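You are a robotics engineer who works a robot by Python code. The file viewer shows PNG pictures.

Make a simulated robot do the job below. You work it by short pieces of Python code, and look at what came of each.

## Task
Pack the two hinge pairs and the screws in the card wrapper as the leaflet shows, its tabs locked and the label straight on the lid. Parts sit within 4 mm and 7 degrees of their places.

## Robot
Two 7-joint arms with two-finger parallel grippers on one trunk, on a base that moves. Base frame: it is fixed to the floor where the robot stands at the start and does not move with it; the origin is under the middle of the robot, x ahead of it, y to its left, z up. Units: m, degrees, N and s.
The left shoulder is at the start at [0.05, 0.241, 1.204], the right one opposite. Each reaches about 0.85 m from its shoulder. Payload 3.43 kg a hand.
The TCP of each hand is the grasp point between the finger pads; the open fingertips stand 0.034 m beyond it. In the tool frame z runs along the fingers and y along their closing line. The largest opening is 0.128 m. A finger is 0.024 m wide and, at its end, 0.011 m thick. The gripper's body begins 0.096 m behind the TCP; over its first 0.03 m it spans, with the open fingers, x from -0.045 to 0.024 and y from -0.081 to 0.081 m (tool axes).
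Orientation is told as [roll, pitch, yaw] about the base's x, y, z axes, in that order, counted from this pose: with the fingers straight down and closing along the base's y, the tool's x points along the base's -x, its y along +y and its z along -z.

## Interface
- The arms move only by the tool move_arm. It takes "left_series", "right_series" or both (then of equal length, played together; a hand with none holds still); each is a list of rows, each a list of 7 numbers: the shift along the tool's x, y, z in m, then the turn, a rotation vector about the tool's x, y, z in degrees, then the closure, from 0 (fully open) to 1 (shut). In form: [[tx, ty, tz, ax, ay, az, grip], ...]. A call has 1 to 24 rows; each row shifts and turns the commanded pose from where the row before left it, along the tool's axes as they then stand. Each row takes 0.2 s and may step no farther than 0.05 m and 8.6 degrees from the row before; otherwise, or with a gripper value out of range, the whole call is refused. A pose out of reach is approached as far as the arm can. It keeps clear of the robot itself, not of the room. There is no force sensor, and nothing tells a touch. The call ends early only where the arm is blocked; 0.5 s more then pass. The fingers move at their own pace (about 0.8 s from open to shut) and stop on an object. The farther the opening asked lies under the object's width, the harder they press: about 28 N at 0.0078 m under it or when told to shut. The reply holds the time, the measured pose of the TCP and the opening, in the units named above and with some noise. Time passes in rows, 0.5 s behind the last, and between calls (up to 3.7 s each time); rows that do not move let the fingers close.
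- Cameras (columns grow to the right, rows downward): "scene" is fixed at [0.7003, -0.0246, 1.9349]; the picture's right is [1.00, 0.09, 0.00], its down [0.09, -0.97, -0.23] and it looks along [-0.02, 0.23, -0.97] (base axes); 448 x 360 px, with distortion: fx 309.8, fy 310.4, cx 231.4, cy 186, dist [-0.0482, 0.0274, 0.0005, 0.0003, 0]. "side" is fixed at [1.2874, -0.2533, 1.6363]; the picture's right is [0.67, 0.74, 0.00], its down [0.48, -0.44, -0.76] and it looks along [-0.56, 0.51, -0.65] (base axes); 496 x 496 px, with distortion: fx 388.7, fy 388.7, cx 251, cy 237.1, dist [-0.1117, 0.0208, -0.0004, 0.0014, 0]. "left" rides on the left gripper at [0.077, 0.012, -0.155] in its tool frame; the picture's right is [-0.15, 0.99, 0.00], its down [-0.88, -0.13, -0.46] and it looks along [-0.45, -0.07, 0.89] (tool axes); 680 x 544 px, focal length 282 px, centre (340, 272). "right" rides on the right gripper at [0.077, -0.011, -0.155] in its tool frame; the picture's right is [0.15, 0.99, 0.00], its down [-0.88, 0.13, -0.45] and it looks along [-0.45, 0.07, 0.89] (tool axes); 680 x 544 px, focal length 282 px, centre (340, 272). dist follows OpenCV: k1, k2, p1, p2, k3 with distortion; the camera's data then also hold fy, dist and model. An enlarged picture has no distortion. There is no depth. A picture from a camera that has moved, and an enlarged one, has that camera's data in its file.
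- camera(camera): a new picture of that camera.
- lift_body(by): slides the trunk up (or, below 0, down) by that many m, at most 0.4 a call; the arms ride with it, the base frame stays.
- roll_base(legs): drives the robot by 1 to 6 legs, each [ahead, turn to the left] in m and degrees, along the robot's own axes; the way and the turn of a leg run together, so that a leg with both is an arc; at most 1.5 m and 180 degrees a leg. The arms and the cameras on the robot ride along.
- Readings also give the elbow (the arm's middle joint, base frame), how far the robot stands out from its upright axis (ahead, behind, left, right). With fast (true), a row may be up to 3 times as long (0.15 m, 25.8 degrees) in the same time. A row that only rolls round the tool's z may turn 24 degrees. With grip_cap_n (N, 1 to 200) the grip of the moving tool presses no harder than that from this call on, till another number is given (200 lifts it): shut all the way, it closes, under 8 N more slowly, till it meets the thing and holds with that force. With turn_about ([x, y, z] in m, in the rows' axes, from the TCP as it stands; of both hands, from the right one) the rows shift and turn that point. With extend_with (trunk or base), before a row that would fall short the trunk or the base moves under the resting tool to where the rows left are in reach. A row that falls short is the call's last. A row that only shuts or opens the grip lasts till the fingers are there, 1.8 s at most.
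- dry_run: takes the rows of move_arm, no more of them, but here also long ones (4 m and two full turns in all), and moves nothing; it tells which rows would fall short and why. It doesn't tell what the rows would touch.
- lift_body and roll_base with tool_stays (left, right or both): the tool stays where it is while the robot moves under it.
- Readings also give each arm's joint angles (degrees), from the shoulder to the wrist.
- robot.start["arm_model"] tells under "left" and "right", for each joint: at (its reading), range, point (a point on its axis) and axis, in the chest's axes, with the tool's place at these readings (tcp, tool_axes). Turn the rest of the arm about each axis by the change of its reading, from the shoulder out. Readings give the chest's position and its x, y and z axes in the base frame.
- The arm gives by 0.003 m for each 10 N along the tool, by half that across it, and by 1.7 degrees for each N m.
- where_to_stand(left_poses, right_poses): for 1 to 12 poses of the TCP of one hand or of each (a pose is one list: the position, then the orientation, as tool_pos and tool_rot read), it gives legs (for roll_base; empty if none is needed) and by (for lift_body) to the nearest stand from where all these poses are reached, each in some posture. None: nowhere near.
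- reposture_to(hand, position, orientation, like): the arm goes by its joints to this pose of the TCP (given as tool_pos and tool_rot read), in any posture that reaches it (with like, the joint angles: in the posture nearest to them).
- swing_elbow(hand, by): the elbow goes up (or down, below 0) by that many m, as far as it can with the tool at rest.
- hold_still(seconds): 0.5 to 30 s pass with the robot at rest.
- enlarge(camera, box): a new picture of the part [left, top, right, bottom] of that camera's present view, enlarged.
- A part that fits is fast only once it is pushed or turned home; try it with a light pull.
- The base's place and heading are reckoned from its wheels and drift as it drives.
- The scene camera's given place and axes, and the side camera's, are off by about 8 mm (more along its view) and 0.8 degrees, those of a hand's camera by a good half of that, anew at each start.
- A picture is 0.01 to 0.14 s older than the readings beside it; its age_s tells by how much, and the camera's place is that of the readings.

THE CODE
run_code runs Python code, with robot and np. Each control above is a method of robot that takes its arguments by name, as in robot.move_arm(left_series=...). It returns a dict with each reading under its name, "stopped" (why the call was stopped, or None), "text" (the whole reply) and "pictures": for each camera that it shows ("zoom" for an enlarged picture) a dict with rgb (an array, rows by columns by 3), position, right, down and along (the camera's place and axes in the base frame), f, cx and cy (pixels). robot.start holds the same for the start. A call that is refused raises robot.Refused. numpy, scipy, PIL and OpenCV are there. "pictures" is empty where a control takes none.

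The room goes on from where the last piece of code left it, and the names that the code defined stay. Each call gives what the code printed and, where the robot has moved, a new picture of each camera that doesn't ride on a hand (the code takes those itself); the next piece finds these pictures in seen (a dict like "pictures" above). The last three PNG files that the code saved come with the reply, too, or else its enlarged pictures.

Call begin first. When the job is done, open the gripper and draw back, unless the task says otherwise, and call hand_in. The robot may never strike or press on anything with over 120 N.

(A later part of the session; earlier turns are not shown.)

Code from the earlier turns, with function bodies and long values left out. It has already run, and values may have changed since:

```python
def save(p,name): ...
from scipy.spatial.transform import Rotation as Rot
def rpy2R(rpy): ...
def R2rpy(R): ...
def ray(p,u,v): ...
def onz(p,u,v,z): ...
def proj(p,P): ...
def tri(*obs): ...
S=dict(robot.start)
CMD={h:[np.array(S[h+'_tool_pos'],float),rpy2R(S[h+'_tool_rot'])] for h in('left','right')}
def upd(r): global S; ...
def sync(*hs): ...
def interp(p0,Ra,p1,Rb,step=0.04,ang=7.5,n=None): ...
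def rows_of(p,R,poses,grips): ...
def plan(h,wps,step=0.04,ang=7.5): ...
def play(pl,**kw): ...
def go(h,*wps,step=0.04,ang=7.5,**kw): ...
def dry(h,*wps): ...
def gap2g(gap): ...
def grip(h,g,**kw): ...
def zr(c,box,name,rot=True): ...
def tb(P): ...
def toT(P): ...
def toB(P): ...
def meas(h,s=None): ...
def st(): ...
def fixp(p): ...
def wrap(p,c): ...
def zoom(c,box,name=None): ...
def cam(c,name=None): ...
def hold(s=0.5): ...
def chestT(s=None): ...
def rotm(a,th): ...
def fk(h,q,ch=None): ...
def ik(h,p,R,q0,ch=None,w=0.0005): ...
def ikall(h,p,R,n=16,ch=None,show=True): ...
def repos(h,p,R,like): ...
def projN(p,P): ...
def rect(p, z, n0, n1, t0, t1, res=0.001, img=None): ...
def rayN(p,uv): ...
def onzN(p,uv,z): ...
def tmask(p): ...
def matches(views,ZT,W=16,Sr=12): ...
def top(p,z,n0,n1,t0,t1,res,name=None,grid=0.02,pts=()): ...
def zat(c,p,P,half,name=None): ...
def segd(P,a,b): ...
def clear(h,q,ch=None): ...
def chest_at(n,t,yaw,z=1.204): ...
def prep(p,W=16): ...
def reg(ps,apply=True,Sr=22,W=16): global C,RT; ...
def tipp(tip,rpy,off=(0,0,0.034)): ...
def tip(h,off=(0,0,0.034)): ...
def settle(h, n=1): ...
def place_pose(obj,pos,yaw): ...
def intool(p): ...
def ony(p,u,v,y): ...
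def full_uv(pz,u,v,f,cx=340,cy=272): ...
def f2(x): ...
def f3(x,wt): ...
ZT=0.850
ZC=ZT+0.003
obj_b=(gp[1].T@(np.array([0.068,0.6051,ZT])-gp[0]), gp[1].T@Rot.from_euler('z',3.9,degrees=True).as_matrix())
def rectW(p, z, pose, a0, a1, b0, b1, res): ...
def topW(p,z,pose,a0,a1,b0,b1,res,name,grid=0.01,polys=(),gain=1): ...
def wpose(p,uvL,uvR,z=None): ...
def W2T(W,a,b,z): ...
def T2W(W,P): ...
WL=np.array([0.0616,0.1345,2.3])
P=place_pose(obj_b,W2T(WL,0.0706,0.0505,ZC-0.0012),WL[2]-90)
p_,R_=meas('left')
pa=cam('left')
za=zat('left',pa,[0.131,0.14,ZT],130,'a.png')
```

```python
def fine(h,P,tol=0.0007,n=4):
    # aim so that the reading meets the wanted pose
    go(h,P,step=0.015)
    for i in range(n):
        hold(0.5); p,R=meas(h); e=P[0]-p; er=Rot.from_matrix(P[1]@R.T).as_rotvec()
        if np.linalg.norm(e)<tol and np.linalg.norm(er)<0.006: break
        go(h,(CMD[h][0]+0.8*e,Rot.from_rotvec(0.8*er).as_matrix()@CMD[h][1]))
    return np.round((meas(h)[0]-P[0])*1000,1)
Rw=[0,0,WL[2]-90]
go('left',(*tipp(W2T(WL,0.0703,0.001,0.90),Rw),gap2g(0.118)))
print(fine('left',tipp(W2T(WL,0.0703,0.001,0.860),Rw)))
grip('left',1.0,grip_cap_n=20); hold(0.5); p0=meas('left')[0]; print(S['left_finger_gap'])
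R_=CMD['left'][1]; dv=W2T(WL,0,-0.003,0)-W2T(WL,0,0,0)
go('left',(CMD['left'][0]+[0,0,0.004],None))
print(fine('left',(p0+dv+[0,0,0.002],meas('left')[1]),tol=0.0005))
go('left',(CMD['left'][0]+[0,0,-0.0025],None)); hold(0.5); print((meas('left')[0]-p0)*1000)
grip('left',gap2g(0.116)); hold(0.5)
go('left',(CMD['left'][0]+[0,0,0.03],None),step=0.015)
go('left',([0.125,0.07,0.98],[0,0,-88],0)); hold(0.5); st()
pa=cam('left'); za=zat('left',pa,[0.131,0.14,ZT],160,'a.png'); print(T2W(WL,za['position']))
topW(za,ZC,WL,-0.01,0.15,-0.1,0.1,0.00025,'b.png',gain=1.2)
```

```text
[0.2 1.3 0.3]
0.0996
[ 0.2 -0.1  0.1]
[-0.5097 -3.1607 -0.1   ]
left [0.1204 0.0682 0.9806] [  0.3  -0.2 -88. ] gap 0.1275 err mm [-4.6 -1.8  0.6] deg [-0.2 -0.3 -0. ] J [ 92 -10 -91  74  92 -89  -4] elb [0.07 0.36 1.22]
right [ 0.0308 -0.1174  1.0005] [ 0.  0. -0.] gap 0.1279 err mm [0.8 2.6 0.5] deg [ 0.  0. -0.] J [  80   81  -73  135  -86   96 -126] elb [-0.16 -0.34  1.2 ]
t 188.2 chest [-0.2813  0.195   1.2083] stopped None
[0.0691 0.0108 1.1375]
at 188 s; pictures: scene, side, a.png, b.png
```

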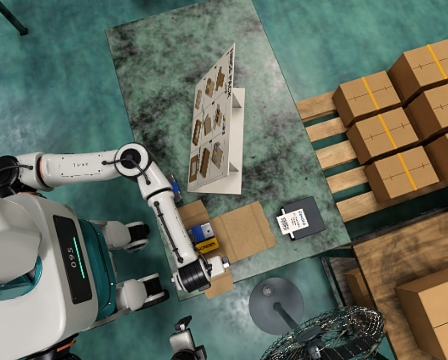

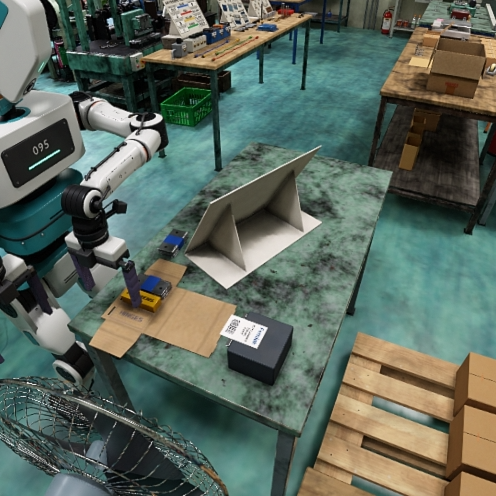

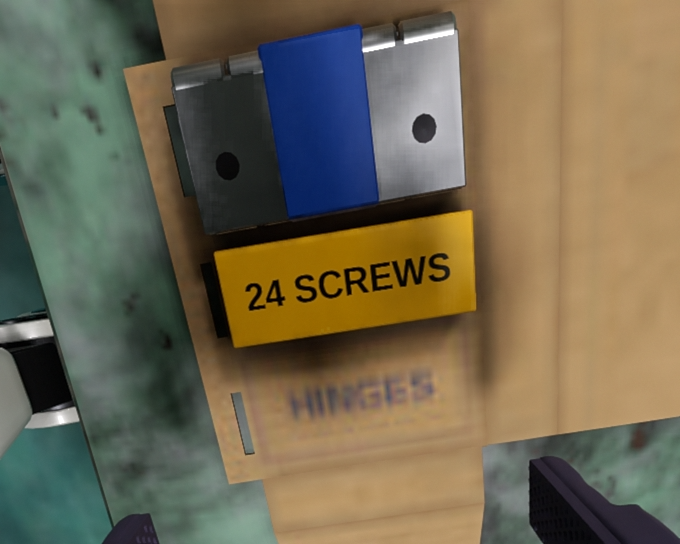

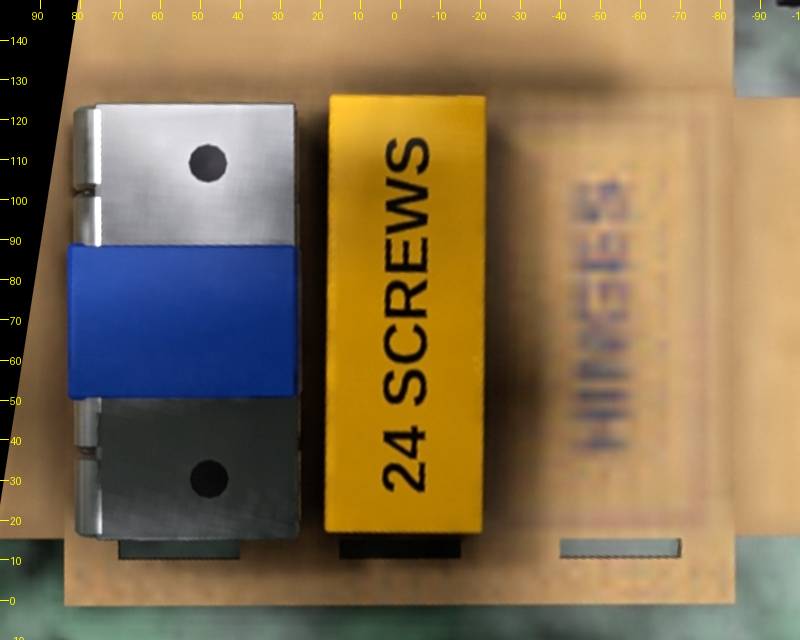

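```python
w=[([0.10,0.25,0.97],[0,0,-50]),([0.09,0.368,0.97],[0,0,4])]
go('left',*w); settle('left'); hold(0.5); st()
pa=cam('left'); zh=zat('left',pa,[0.083,0.368,ZT+0.02],90,'a.png')
top(zh,0.872,0.03,0.15,0.29,0.44,0.0002,'b.png',grid=0.01)
dry('left',([0.083,0.368,0.891],[0,0,4]),([0.083,0.368,0.96],[0,0,4]),([0.11,0.2,0.96],[0,0,50]),([0.135,0.087,0.95],[0,0,92.3]),([0.135,0.087,0.894],[0,0,92.3]))
```

```text
left [0.0916 0.3691 0.9698] [0.1 0.2 4.4] gap 0.1275 err mm [ 1.6  1.1 -0.2] deg [0.1 0.2 0.4] J [ 94  47 -95 121  92 -87  78] elb [-0.01  0.65  1.22]
right [ 0.031  -0.1173  1.0005] [ 0.  0. -0.] gap 0.1279 err mm [1.  2.7 0.5] deg [ 0.  0. -0.] J [  80   81  -72  135  -86   96 -126] elb [-0.16 -0.34  1.2 ]
t 193.0 chest [-0.2813  0.195   1.2082] stopped None
every row is in reach
at 193 s; pictures: scene, side, a.png, b.png
```

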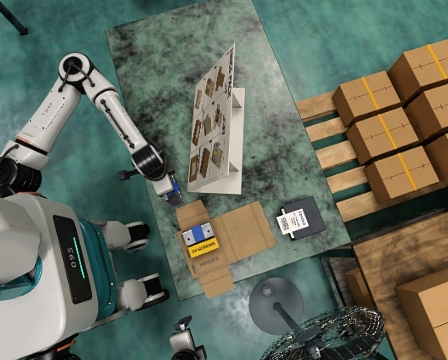

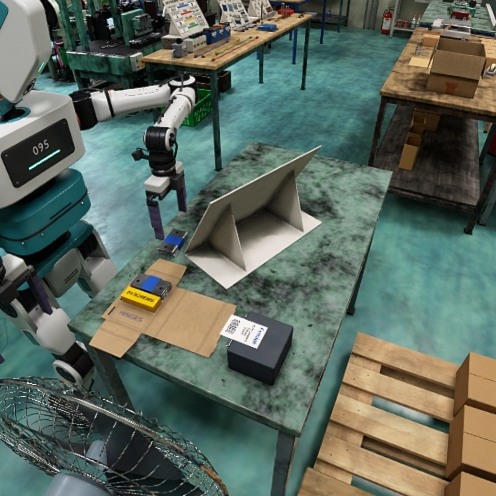

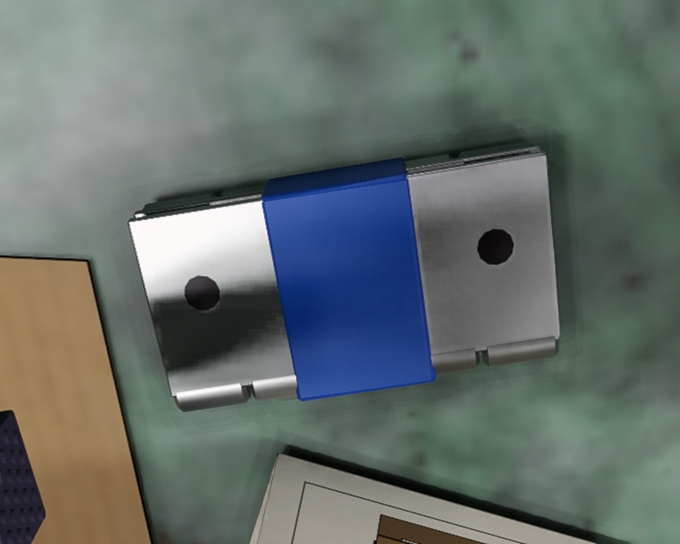

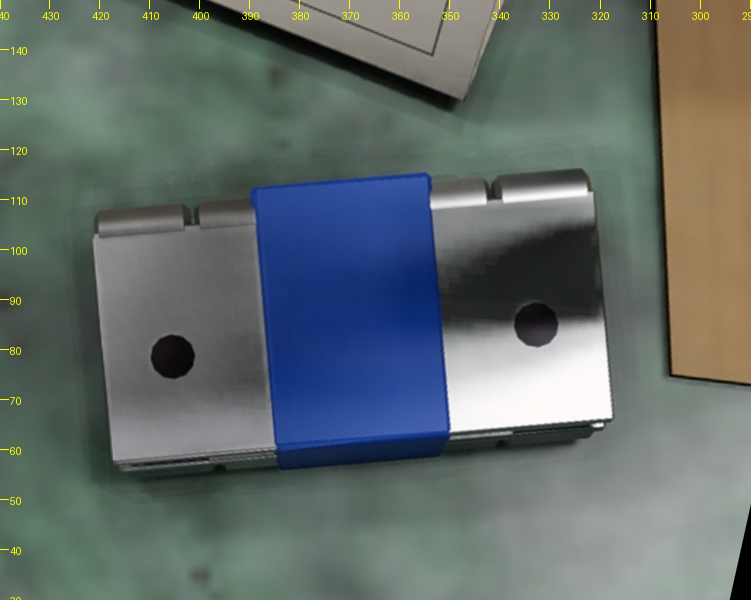

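```python
go('right',([0.0,-0.22,1.0],[0,0,-20]))
go('left',(*tipp([0.0877,0.3696,0.895],[0,0,4.8]),gap2g(0.118)))
print(fine('left',tipp([0.0877,0.3696,0.858],[0,0,4.8])))
grip('left',1.0,grip_cap_n=200); hold(0.5); print(S['left_finger_gap'])
gp=meas('left'); zg=zoom('left',[230,170,450,346])
top(zg,0.872,0.03,0.15,0.29,0.44,0.0002,'a.png',grid=0.01)
obj_a=(gp[1].T@(np.array([0.0877,0.3696,ZT])-gp[0]), gp[1].T@Rot.from_euler('z',4.8,degrees=True).as_matrix())
go('left',([0.085,0.37,0.96],None),step=0.025)
P=place_pose(obj_a,W2T(WL,0.0708,-0.051,ZC+0.04),WL[2]+90)
go('left',([0.11,0.2,0.96],[0,0,50]),(P[0]+[0,0,0.02],P[1])); print(fine('left',P,n=2)); st()
pa=cam('left'); za=zat('left',pa,[0.131,0.11,ZT],170,'b.png')
topW(za,ZC,WL,-0.01,0.15,-0.12,0.09,0.00025,'c.png',gain=1.3)
```

```text
[ 0.6 -1.8 -0.4]
0.0995
[-0.5  0.6 -0.1]
left [0.1355 0.0879 0.9345] [-0.4 -0.2 92.5] gap 0.0995 err mm [ 1.8  1.5 -0.6] deg [0.2 0.  0.3] J [ 101  -10 -110   75  106  -72  172] elb [0.07 0.37 1.26]
right [ 0.0014 -0.2185  1.0007] [ -0.3   0.1 -20. ] gap 0.1279 err mm [1.4 1.5 0.7] deg [-0.2  0.2 -0. ] J [  78  101  -73  131  -85   93 -129] elb [-0.27 -0.35  1.22]
t 210.2 chest [-0.2817  0.1965  1.2064] stopped None
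at 210 s; pictures: scene, side, a.png, b.png, c.png
```

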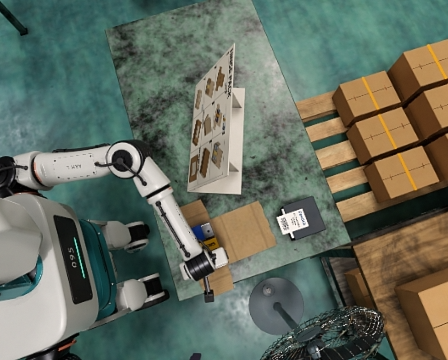

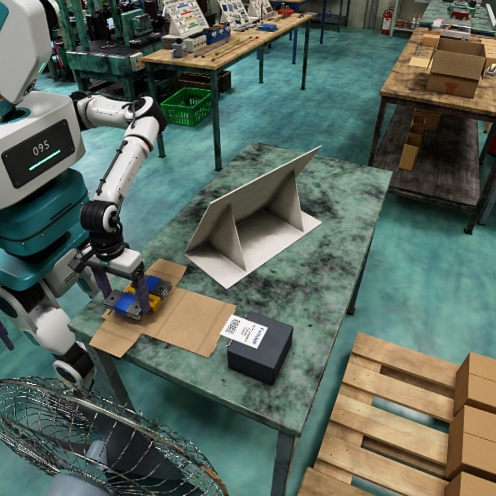

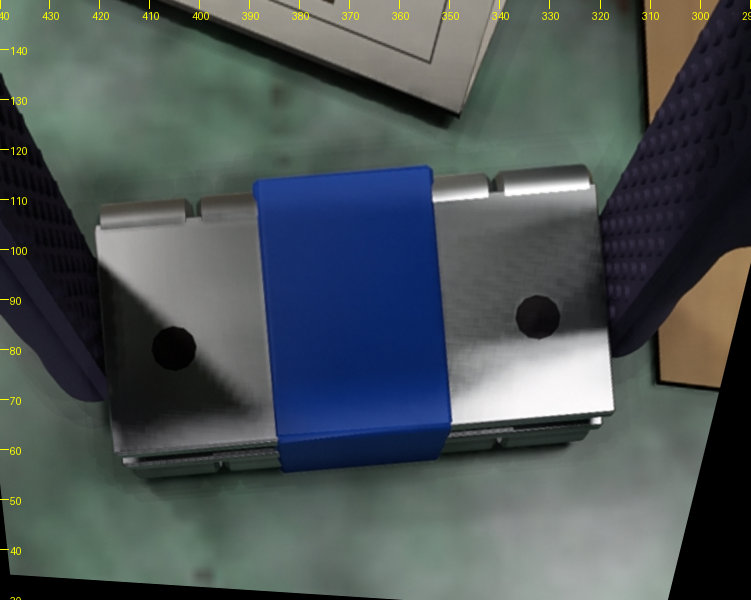

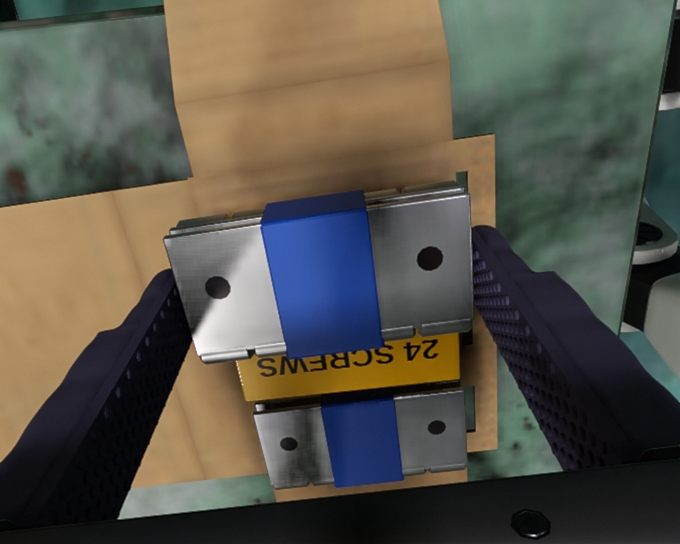

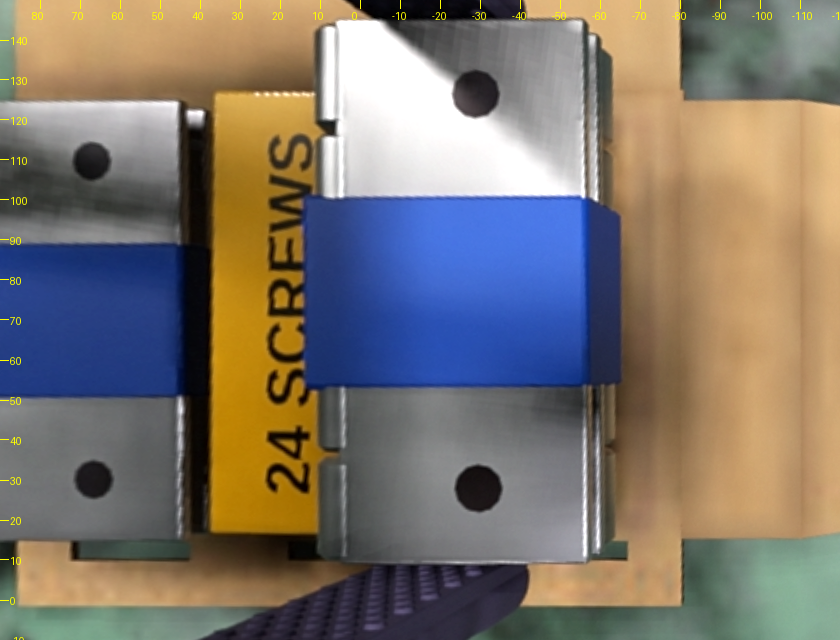

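```python
obj_a=(gp[1].T@(np.array([0.0892,0.3694,ZT])-gp[0]), obj_a[1])
WL2=np.r_[W2T(WL,-0.0013,0.0028,0)[:2],WL[2]]
P=place_pose(obj_a,W2T(WL2,0.0708,-0.0512,ZC+0.03),WL[2]+90); print(fine('left',P,n=2))
P=place_pose(obj_a,W2T(WL2,0.0708,-0.0512,ZC+0.004),WL[2]+90); print(fine('left',P)); st()
pa=cam('left'); za=zat('left',pa,[0.131,0.11,ZT],170,'a.png'); print(T2W(WL2,za['position']))
topW(za,ZC,WL2,-0.01,0.15,-0.12,0.09,0.00025,'b.png',gain=1.3)
p_,R_=meas('left'); print('hinge in wrapper frame',T2W(WL2,p_+R_@obj_a[0]))
```

```text
[ 0.6  0.1 -1.1]
[-0.2 -0.4 -0.2]
left [0.1341 0.0879 0.8984] [ 0.3 -0.6 92.7] gap 0.0995 err mm [ 2.6  0.8 -0.2] deg [0.6 0.2 0.6] J [  99  -12 -114   73  107  -69  172] elb [0.06 0.36 1.24]
right [ 0.0025 -0.2178  1.0007] [ -0.3   0.2 -20. ] gap 0.1279 err mm [2.5 2.2 0.7] deg [-0.2  0.3 -0. ] J [  78  101  -73  131  -84   93 -129] elb [-0.27 -0.35  1.22]
t 217.3 chest [-0.2822  0.1948  1.2043] stopped None
[ 0.0612 -0.1326  1.0554]
hinge in wrapper frame [ 0.0703 -0.0513  0.8568]
at 217 s; pictures: scene, side, a.png, b.png
```

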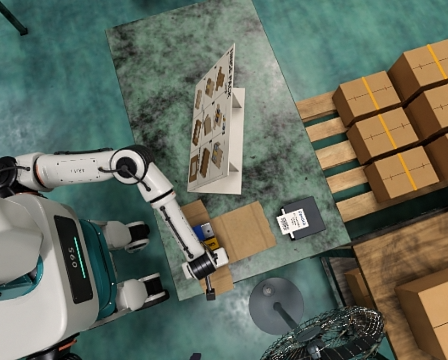

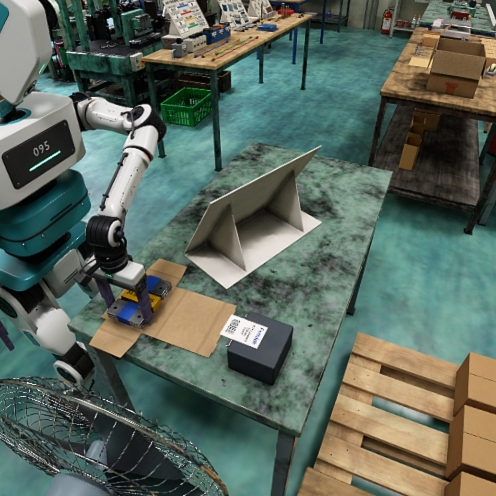

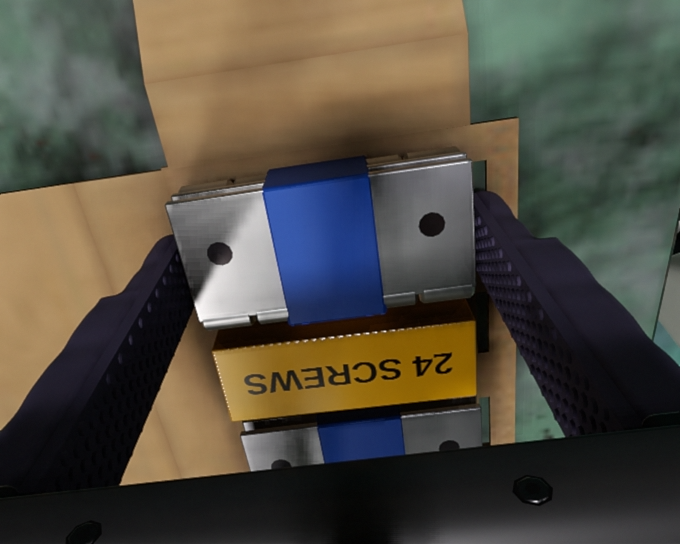

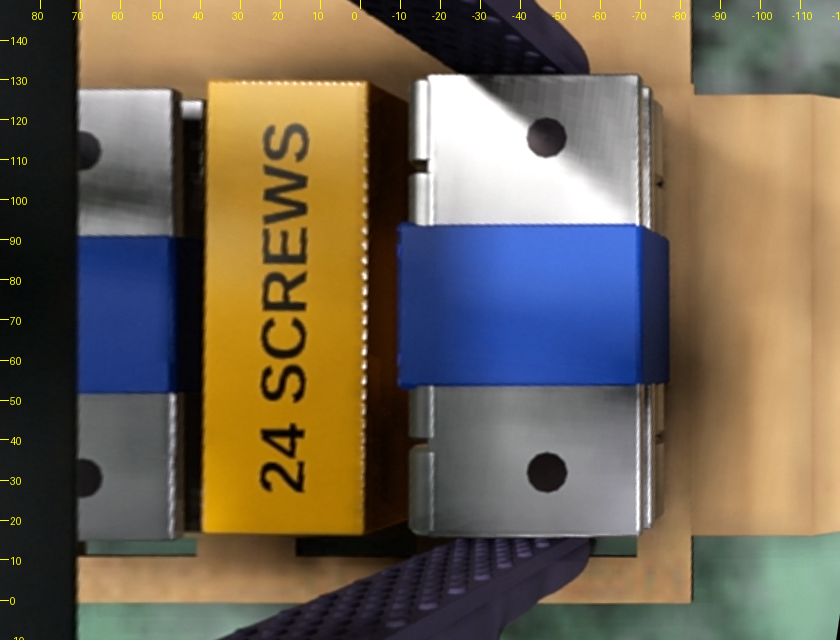

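```python
P=place_pose(obj_a,W2T(WL2,0.0685,-0.0494,ZC+0.002),WL[2]+90); print(fine('left',P,tol=0.0005))
go('left',(CMD['left'][0]+[0,0,-0.003],None)); hold(0.5)
p_,R_=meas('left'); print('hinge in wrapper frame',T2W(WL2,p_+R_@obj_a[0]))
grip('left',gap2g(0.116)); hold(0.5)
go('left',(CMD['left'][0]+[0,0,0.035],None),step=0.015)
go('left',([0.135,0.16,0.98],[0,0,80],0)); hold(0.5); st()
pa=cam('left'); za=zat('left',pa,[0.131,0.14,ZT],150,'a.png'); print(T2W(WL2,za['position']))
topW(za,ZC,WL2,-0.01,0.15,-0.1,0.1,0.00025,'b.png',gain=1.2)
```

```text
[-0.6 -0.7  0.7]
hinge in wrapper frame [ 0.0664 -0.0504  0.8538]
left [0.1393 0.1595 0.9809] [ 0.2  0.  80.3] gap 0.1276 err mm [ 4.3 -0.5  0.9] deg [0.  0.2 0.3] J [ 110    2 -112   88  112  -71  158] elb [0.06 0.44 1.31]
right [ 0.0022 -0.2177  1.0009] [ -0.3   0.2 -20. ] gap 0.1279 err mm [2.2 2.3 0.9] deg [-0.2  0.3 -0. ] J [  78  101  -73  131  -85   93 -129] elb [-0.26 -0.35  1.22]
t 226.9 chest [-0.2825  0.1949  1.2065] stopped None
[ 0.0517 -0.0564  1.1383]
at 227 s; pictures: scene, side, a.png, b.png
```

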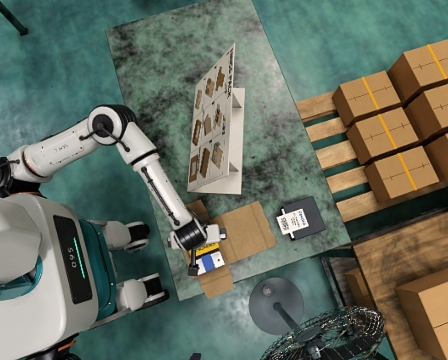

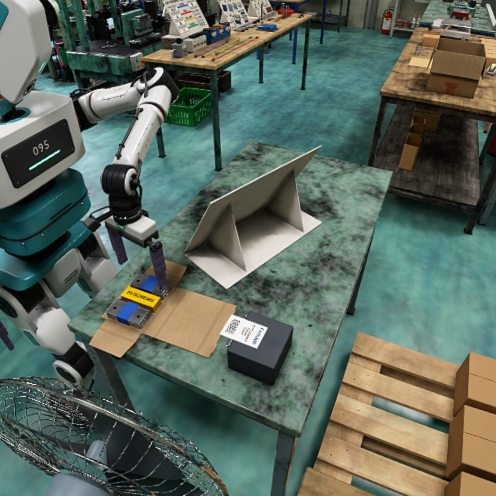

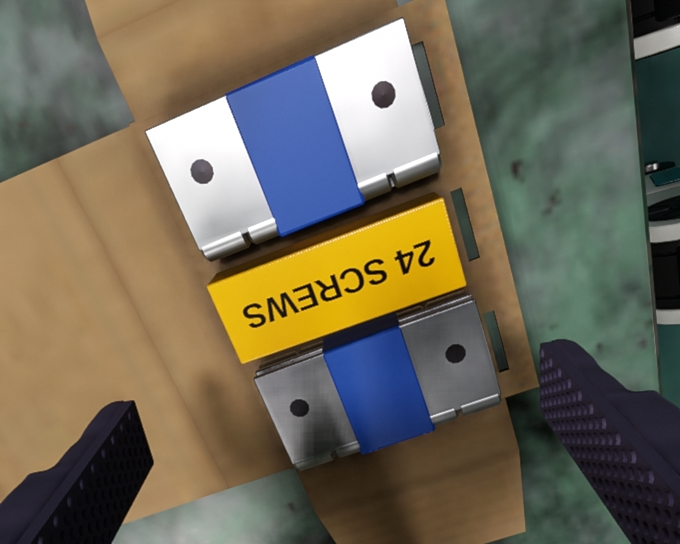

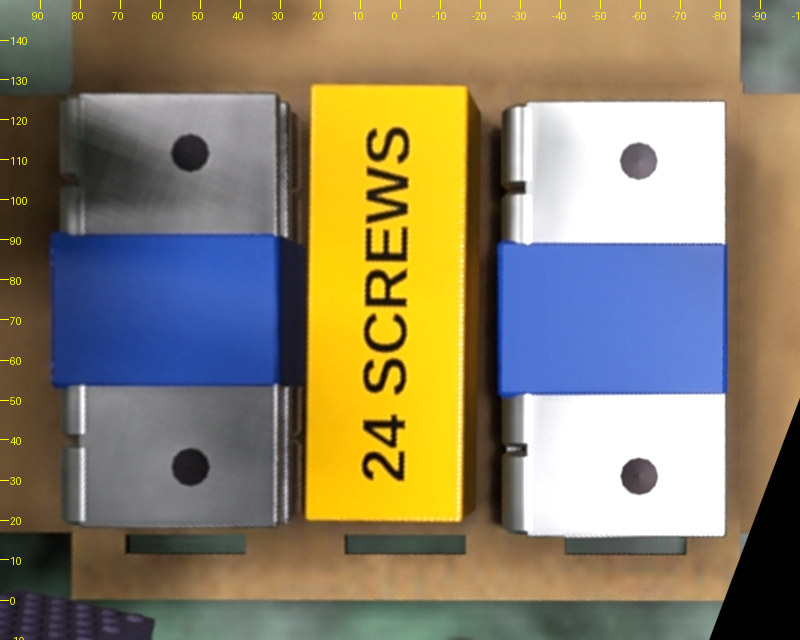

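```python
Rw=[0,0,WL[2]+90]
go('left',(*tipp(W2T(WL2,0.0668,-0.052,0.90),Rw),gap2g(0.118)))
print(fine('left',tipp(W2T(WL2,0.0668,-0.052,0.859),Rw)))
grip('left',1.0,grip_cap_n=200); hold(0.5); p0,R_=meas('left'); print(S['left_finger_gap'],T2W(WL2,p0))
go('left',(CMD['left'][0]+[0,0,0.004],None))
tgt=W2T(WL2,0.0682,T2W(WL2,p0)[1]+0.0012,p0[2]+0.001)
print(fine('left',(tgt,R_),tol=0.0005))
go('left',(CMD['left'][0]+[0,0,-0.002],None)); hold(0.5); print(T2W(WL2,meas('left')[0]))
grip('left',gap2g(0.116)); hold(0.5)
go('left',(CMD['left'][0]+[0,0,0.035],None),step=0.015)
go('left',([0.135,0.17,0.98],[0,0,80],0)); hold(0.5); st()
pa=cam('left'); za=zat('left',pa,[0.131,0.14,ZT],150,'a.png'); print(T2W(WL2,za['position']))
topW(za,ZC,WL2,-0.01,0.15,-0.1,0.1,0.00025,'b.png',gain=1.2)
```

```text
[-0.1  0.3  0.6]
0.0999 [ 0.0669 -0.0516  0.8936]
[-2.   0.2  0.2]
[ 0.0671 -0.0504  0.8936]
left [0.1381 0.1731 0.9797] [ 0.2 -0.1 80.3] gap 0.1279 err mm [ 3.1  3.1 -0.3] deg [0.1 0.2 0.3] J [ 110    5 -112   91  111  -71  158] elb [0.06 0.45 1.31]
right [ 0.0022 -0.2177  1.0009] [ -0.3   0.2 -20. ] gap 0.1279 err mm [2.2 2.3 0.9] deg [-0.2  0.3 -0. ] J [  76  101  -71  131  -85   92 -129] elb [-0.27 -0.36  1.23]
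t 245.5 chest [-0.2812  0.1941  1.2088] stopped None
[ 0.05   -0.0422  1.1376]
at 246 s; pictures: scene, side, a.png, b.png
```

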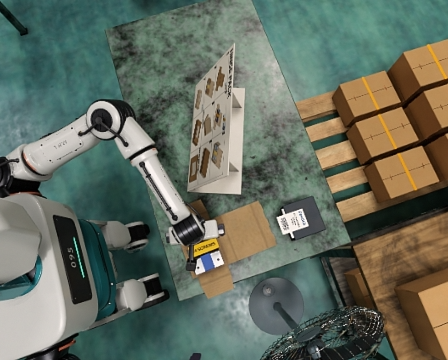

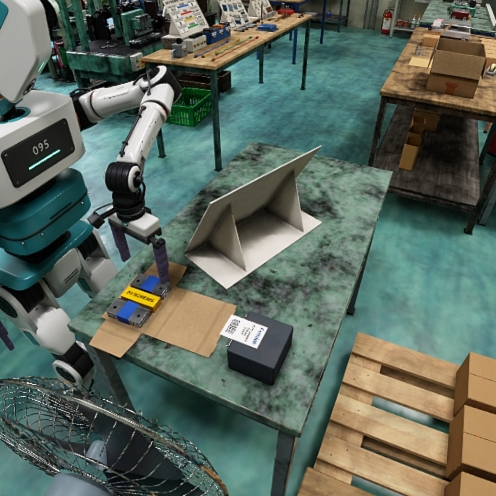

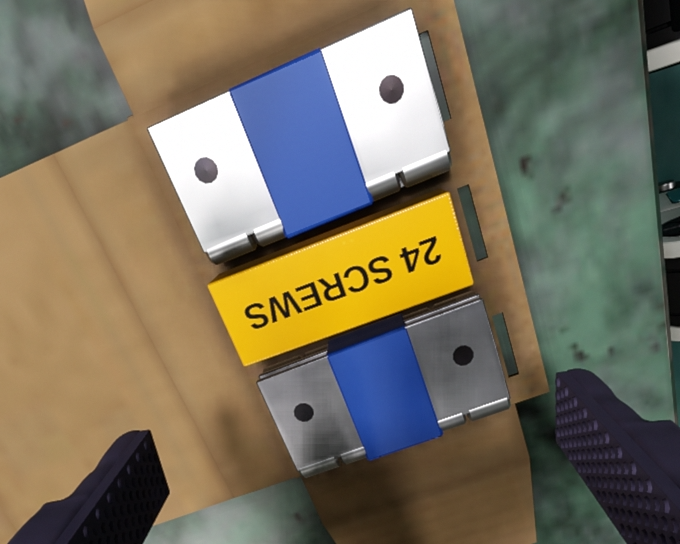

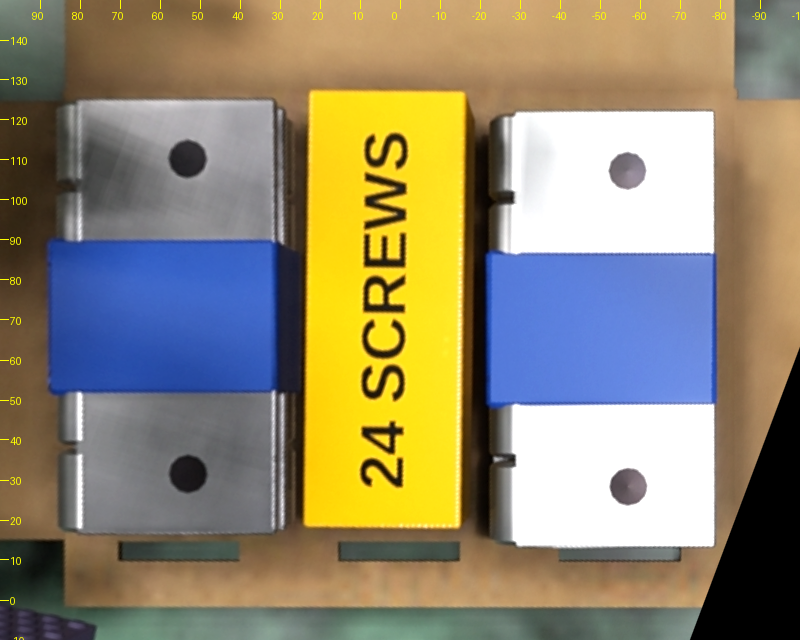

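```python
Rw=[0,0,WL[2]-90]
go('left',([0.12,0.17,0.98],[0,0,0]),([0.13,0.10,0.97],Rw)); settle('left')
go('left',(*tipp(W2T(WL,0.069,-0.051,0.90),Rw),gap2g(0.118)))
print(fine('left',tipp(W2T(WL,0.069,-0.051,0.859),Rw),tol=0.0005,n=5)); print(T2W(WL,meas('left')[0]))
grip('left',1.0,grip_cap_n=30); hold(0.5); p0,R_=meas('left'); print(S['left_finger_gap'],T2W(WL,p0))
pa=cam('left'); za=zat('left',pa,[0.131,0.11,ZT],170,'a.png'); print(T2W(WL,za['position']))
topW(za,ZC,WL,-0.01,0.15,-0.12,0.09,0.00025,'b.png',gain=1.2)
```

```text
[ 0.3 -0.3 -1.6]
[ 0.0693 -0.0513  0.8914]
0.0998 [ 0.0696 -0.051   0.8913]
[0.0834 0.0269 1.0495]
at 261 s; pictures: scene, side, a.png, b.png
```

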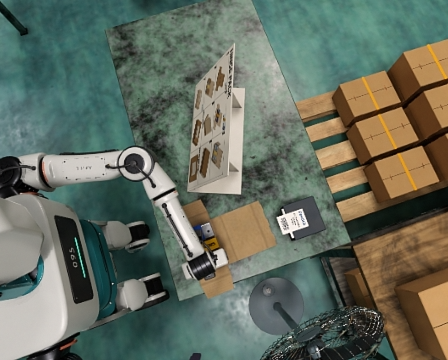

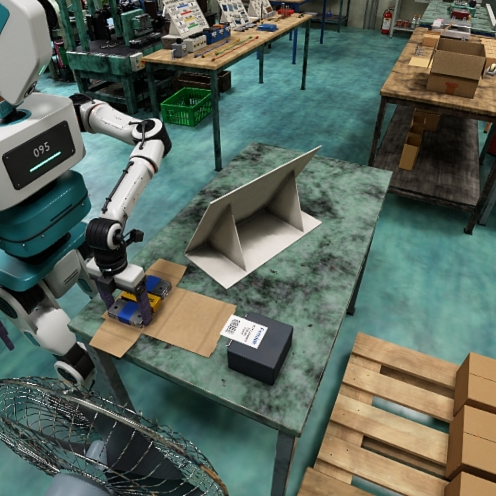

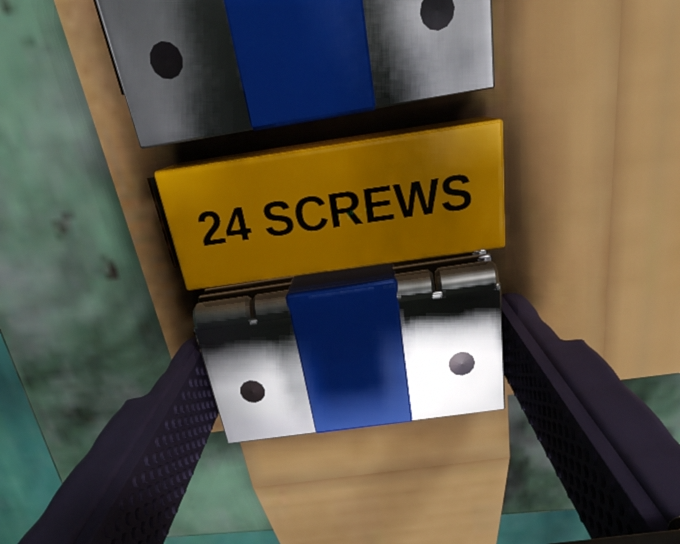

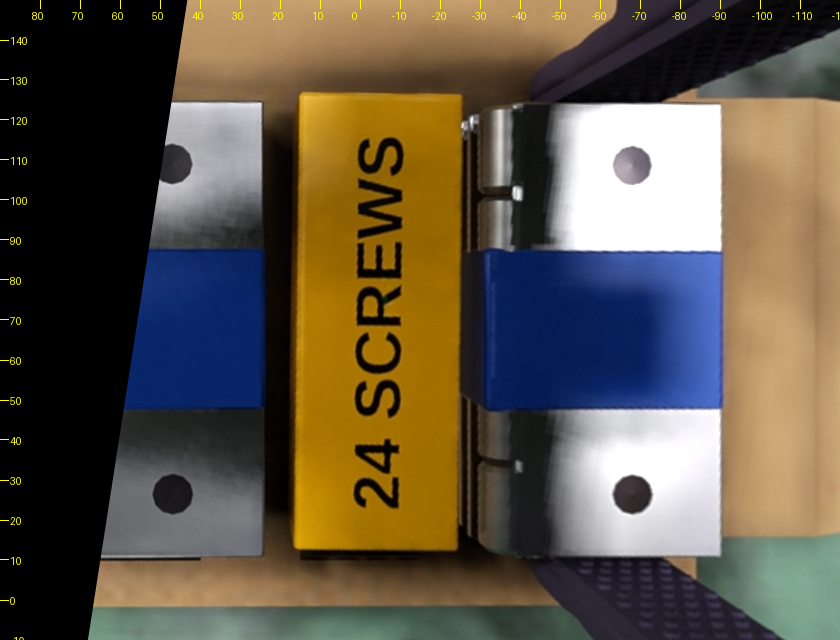

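```python
grip('left',gap2g(0.116)); hold(0.5)
go('left',(CMD['left'][0]+[0,0,0.035],None),step=0.015)
go('left',([0.12,0.14,0.99],None,0),([0.06,0.40,1.02],[0,0,-40]),([0.02,0.60,1.03],[0,0,0]))
def rotab(P,c,axis,deg):
    Q=Rot.from_rotvec(np.radians(deg)*np.array(axis)/np.linalg.norm(axis)).as_matrix(); return (c+Q@(P[0]-c),Q@P[1])
def ax_a(W): return W2T(W,1,0,0)-W2T(W,0,0,0)
def ax_b(W): return W2T(W,0,1,0)-W2T(W,0,0,0)
WR=np.array([0.0600,0.1365,2.2])
P0=tipp(W2T(WR,0.0712,0.140,0.85),[0,10,WR[2]-90],off=(-0.012,0,0.034))
c1=W2T(WR,0.07,0.0835,0.8515)
w=[([0.1,0.0,1.02],[0,0,-40]),([0.12,0.2,0.99],[0,10,-88]),(P0[0]+[0,0,0.04],P0[1])]
r=dry('right',*w,P0,rotab(P0,c1,ax_a(WR),25),rotab(P0,c1,ax_a(WR),50))
go('right',*w[:2]); hold(0.5); st()
pa=cam('right','a.png'); za=zat('right',pa,[0.131,0.22,ZT],170)
topW(za,ZC,WR,-0.01,0.17,-0.02,0.22,0.0003,'b.png',gain=1.2)
```

```text
every row is in reach
left [0.021  0.6016 1.033 ] [-0.1  0.   0.1] gap 0.1279 err mm [1.  1.6 3. ] deg [-0.1 -0.   0.1] J [ 116   93 -102  126   98 -102   34] elb [-0.23  0.75  1.2 ]
right [0.121  0.2009 0.9909] [ -0.   10.  -88.1] gap 0.1279 err mm [1.  0.9 0.9] deg [-0.   0.  -0.1] J [ 82  20 -78 104 -93  91  -9] elb [ 0.07 -0.13  1.17]
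t 270.7 chest [-0.2822  0.1951  1.2048] stopped None
at 271 s; pictures: scene, side, a.png, b.png
```

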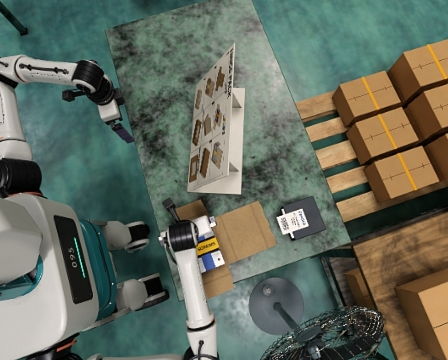

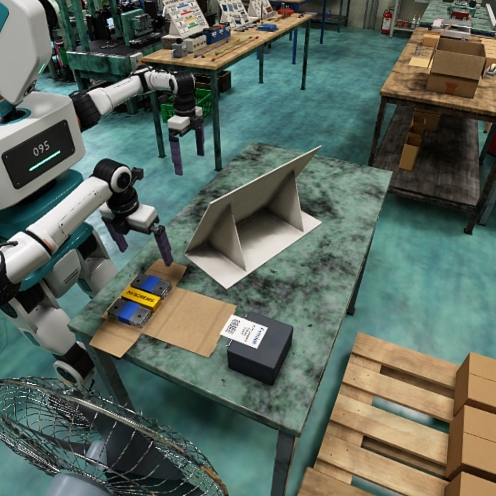

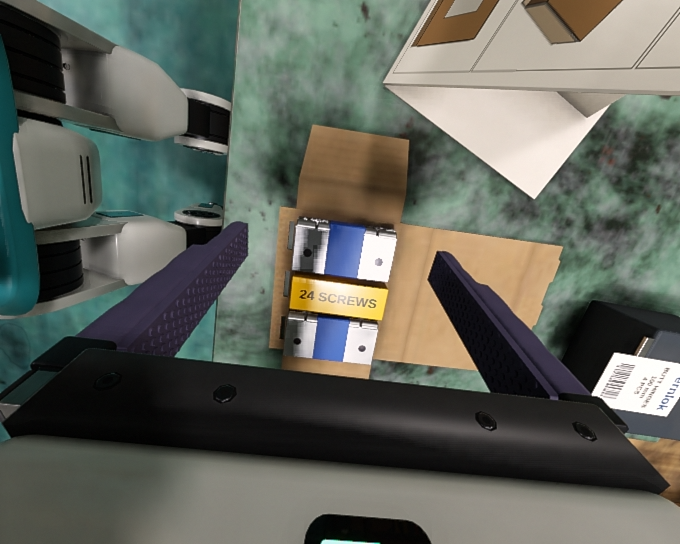

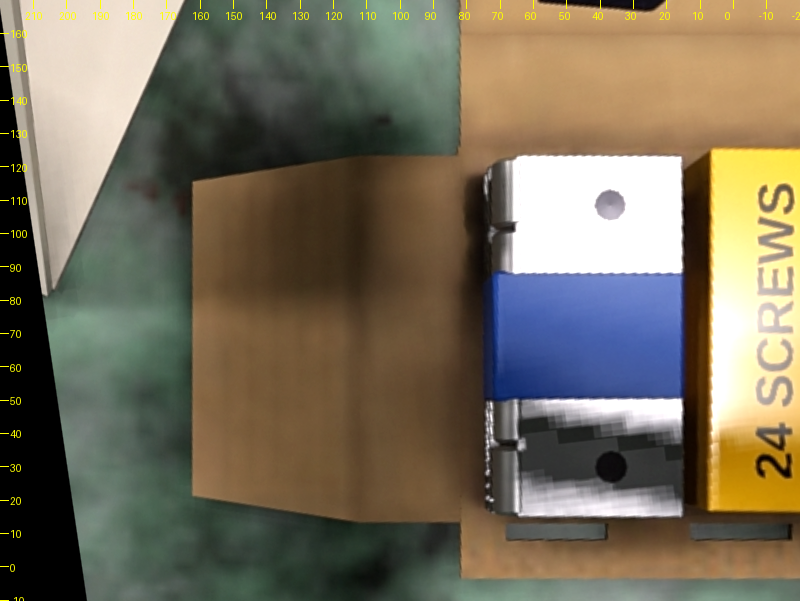

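```python
WR=np.r_[W2T(WR,-0.003,-0.0016,0)[:2],WR[2]]
OFFC=(-0.012,0,0.034)
def Pf(z): return tipp(W2T(WR,0.0712,0.138,z),[0,10,WR[2]-90],off=OFFC)
go('right',(*Pf(0.93),gap2g(0.116))); go('right',Pf(0.89),step=0.02); hold(0.5); st()
zoom('side',[110,170,250,310],'a.png'); zoom('scene',[140,150,260,250],'b.png'); pa=cam('right','c.png')
```

```text
left [0.022  0.6007 1.0326] [-0.1  0.   0.1] gap 0.1279 err mm [2.  0.7 2.6] deg [-0.1 -0.   0.1] J [ 116   93 -102  126   98 -102   34] elb [-0.23  0.75  1.2 ]
right [0.1234 0.2807 0.9262] [  0.2  10.1 -87.9] gap 0.1162 err mm [ 0.7 -0.6  0.6] deg [ 0.1 -0.2 -0.2] J [  78    6  -85   91 -101   84   -8] elb [ 0.08 -0.05  1.14]
t 273.1 chest [-0.2822  0.1951  1.2048] stopped None
at 273 s; pictures: scene, side, a.png, b.png, c.png
```

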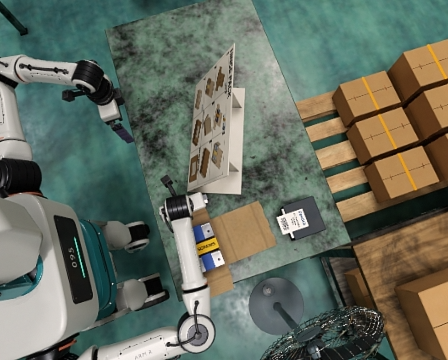

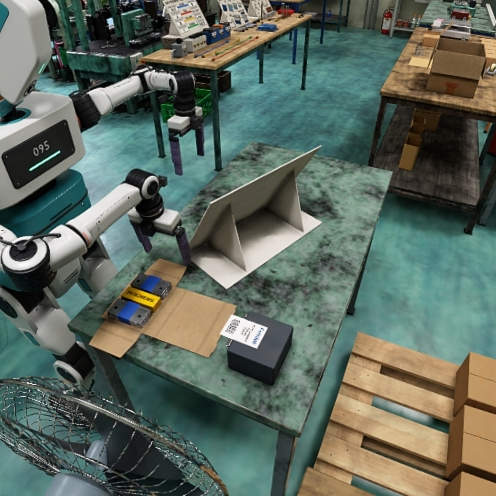

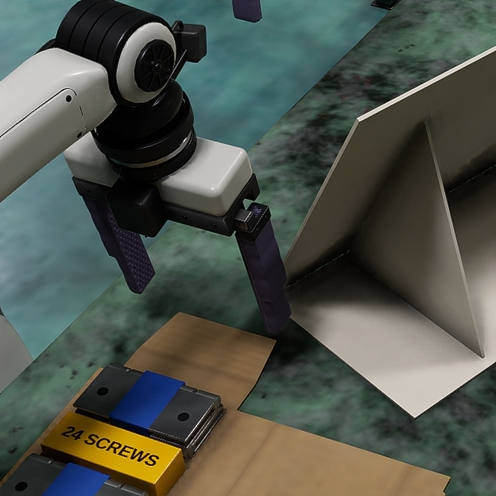

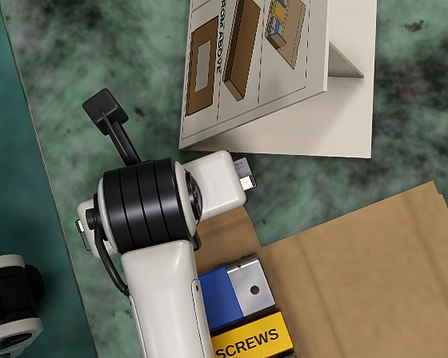

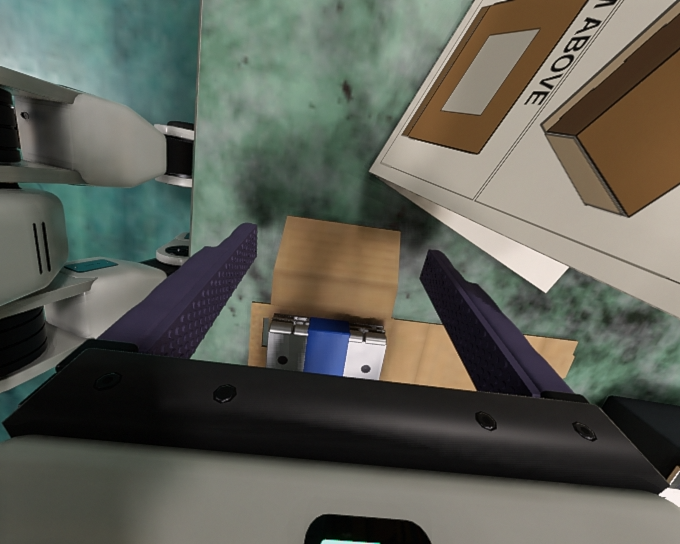

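```python
print(fine('right',Pf(0.856),n=3))
for i in range(8):
    go('right',(CMD['right'][0]+[0,0,-0.0015],None)); hold(0.5)
    print(tip('right',OFFC)[2],(meas('right')[0]-CMD['right'][0])[2])
    if tip('right',OFFC)[2]<0.8503 : break
go('right',(CMD['right'][0]+[0,0,-0.0005],None))
grip('right',gap2g(0.092),grip_cap_n=8); hold(1.0); st(); print(T2W(WR,tip('right',OFFC)))
zoom('right',[220,170,460,362],'a.png'); zoom('side',[130,230,220,320],'b.png')
```

```text
[-0.2 -0.8  0.7]
0.8548123834117294 0.0015313781029778761
0.8539123834117294 0.00213137810297781
0.8512123834117294 0.0009313781029778312
0.8498224911677653 0.0010313781029777092
left [0.0219 0.6007 1.0327] [-0.1  0.   0.1] gap 0.1279 err mm [1.9 0.7 2.7] deg [-0.1 -0.   0.1] J [ 116   93 -102  126   98 -102   34] elb [-0.23  0.75  1.2 ]
right [0.1244 0.28   0.8854] [ -0.   10.1 -87.9] gap 0.1019 err mm [1.2 0.9 1.5] deg [ 0.  -0.2 -0. ] J [  74    6  -88   89 -104   80   -9] elb [ 0.07 -0.06  1.12]
t 284.1 chest [-0.2824  0.1951  1.2048] stopped None
[0.0728 0.1367 0.8498]
at 284 s; pictures: scene, side, a.png, b.png
```

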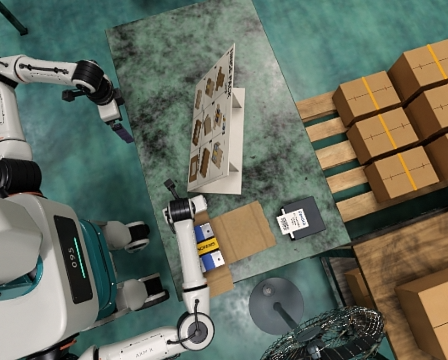

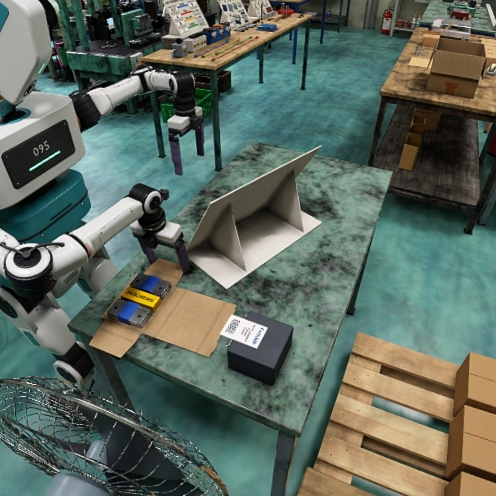

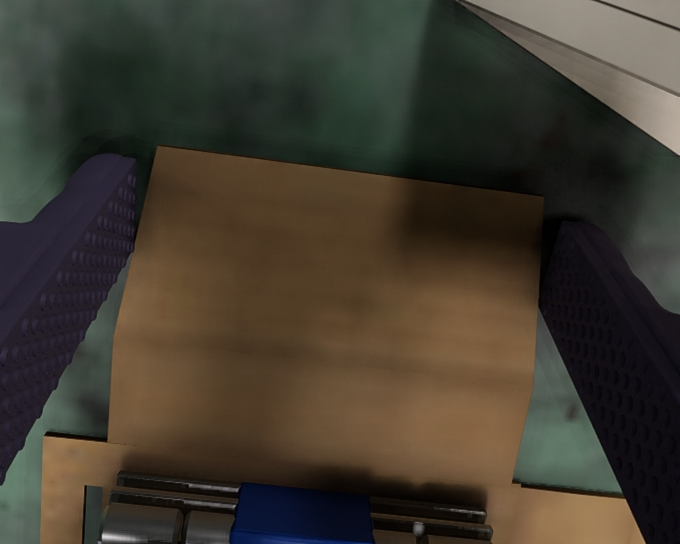

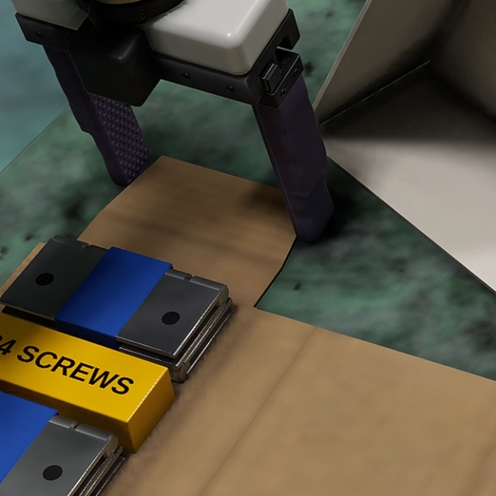

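```python
c1=W2T(WR,0.07,0.0835,0.852); Pst=(CMD['right'][0]+[0,0,0.001],CMD['right'][1].copy())
go('right',*[rotab(Pst,c1,ax_a(WR),d) for d in (4,8,12,16,20)]); hold(0.5); st()
zoom('right',[220,170,460,362],'a.png'); zoom('side',[110,230,210,330],'b.png')
```

```text
left [0.0222 0.6008 1.0325] [-0.1  0.   0.1] gap 0.1279 err mm [2.2 0.8 2.5] deg [-0.1 -0.   0.1] J [ 116   93 -102  126   98 -102   34] elb [-0.23  0.75  1.2 ]
right [0.1244 0.2653 0.9038] [ -0.3  30.2 -88.2] gap 0.101 err mm [0.7 0.9 1. ] deg [ 0.1 -0.  -0.2] J [  67   22  -81  101 -102   65  -16] elb [ 0.04 -0.14  1.09]
t 286.3 chest [-0.2821  0.1953  1.2048] stopped None
at 286 s; pictures: scene, side, a.png, b.png
```

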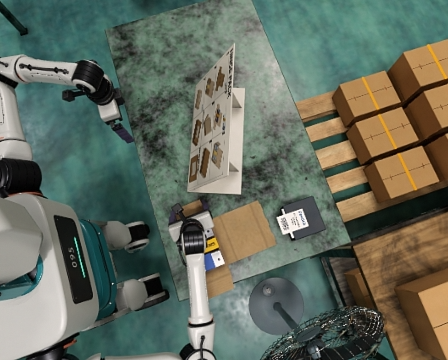

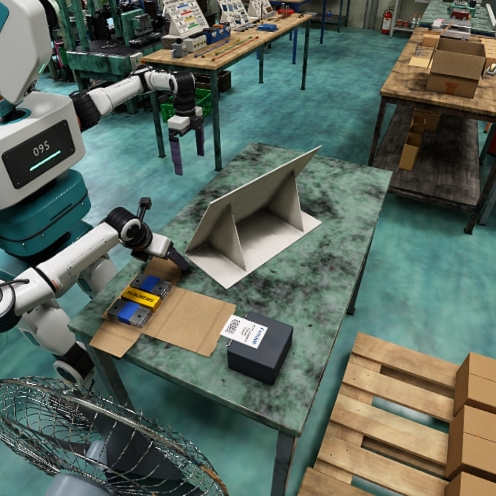

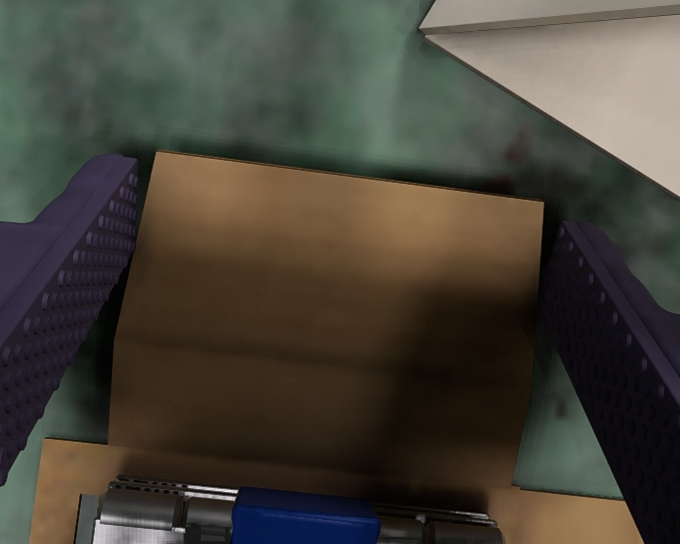

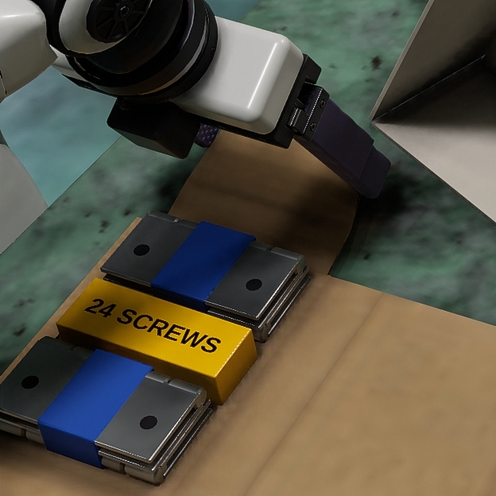

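```python
go('right',*[rotab(Pst,c1,ax_a(WR),d) for d in (25,30,35,40,45)]); hold(0.5); st()
zoom('right',[220,170,460,362],'a.png')
# bring the left camera round to watch from the front left
w=[([0.03,0.50,1.0],[0,-20,-40])]
r=dry('left',*w)
zoom('side',[100,230,210,340],'b.png')
```

```text
left [0.022  0.6008 1.0326] [-0.1  0.   0.1] gap 0.1279 err mm [2.  0.8 2.6] deg [-0.1 -0.   0.1] J [ 116   93 -102  126   98 -102   34] elb [-0.23  0.75  1.2 ]
right [0.1245 0.243  0.9162] [ -0.3  55.3 -87.7] gap 0.1007 err mm [-0.2  4.1 -0.2] deg [ 0.2 -0.1  0.2] J [ 52  36 -71 104 -86  47 -43] elb [-0.02 -0.21  1.05]
t 288.2 chest [-0.2822  0.1952  1.2048] stopped None
every row is in reach
at 288 s; pictures: scene, side, a.png, b.png
```

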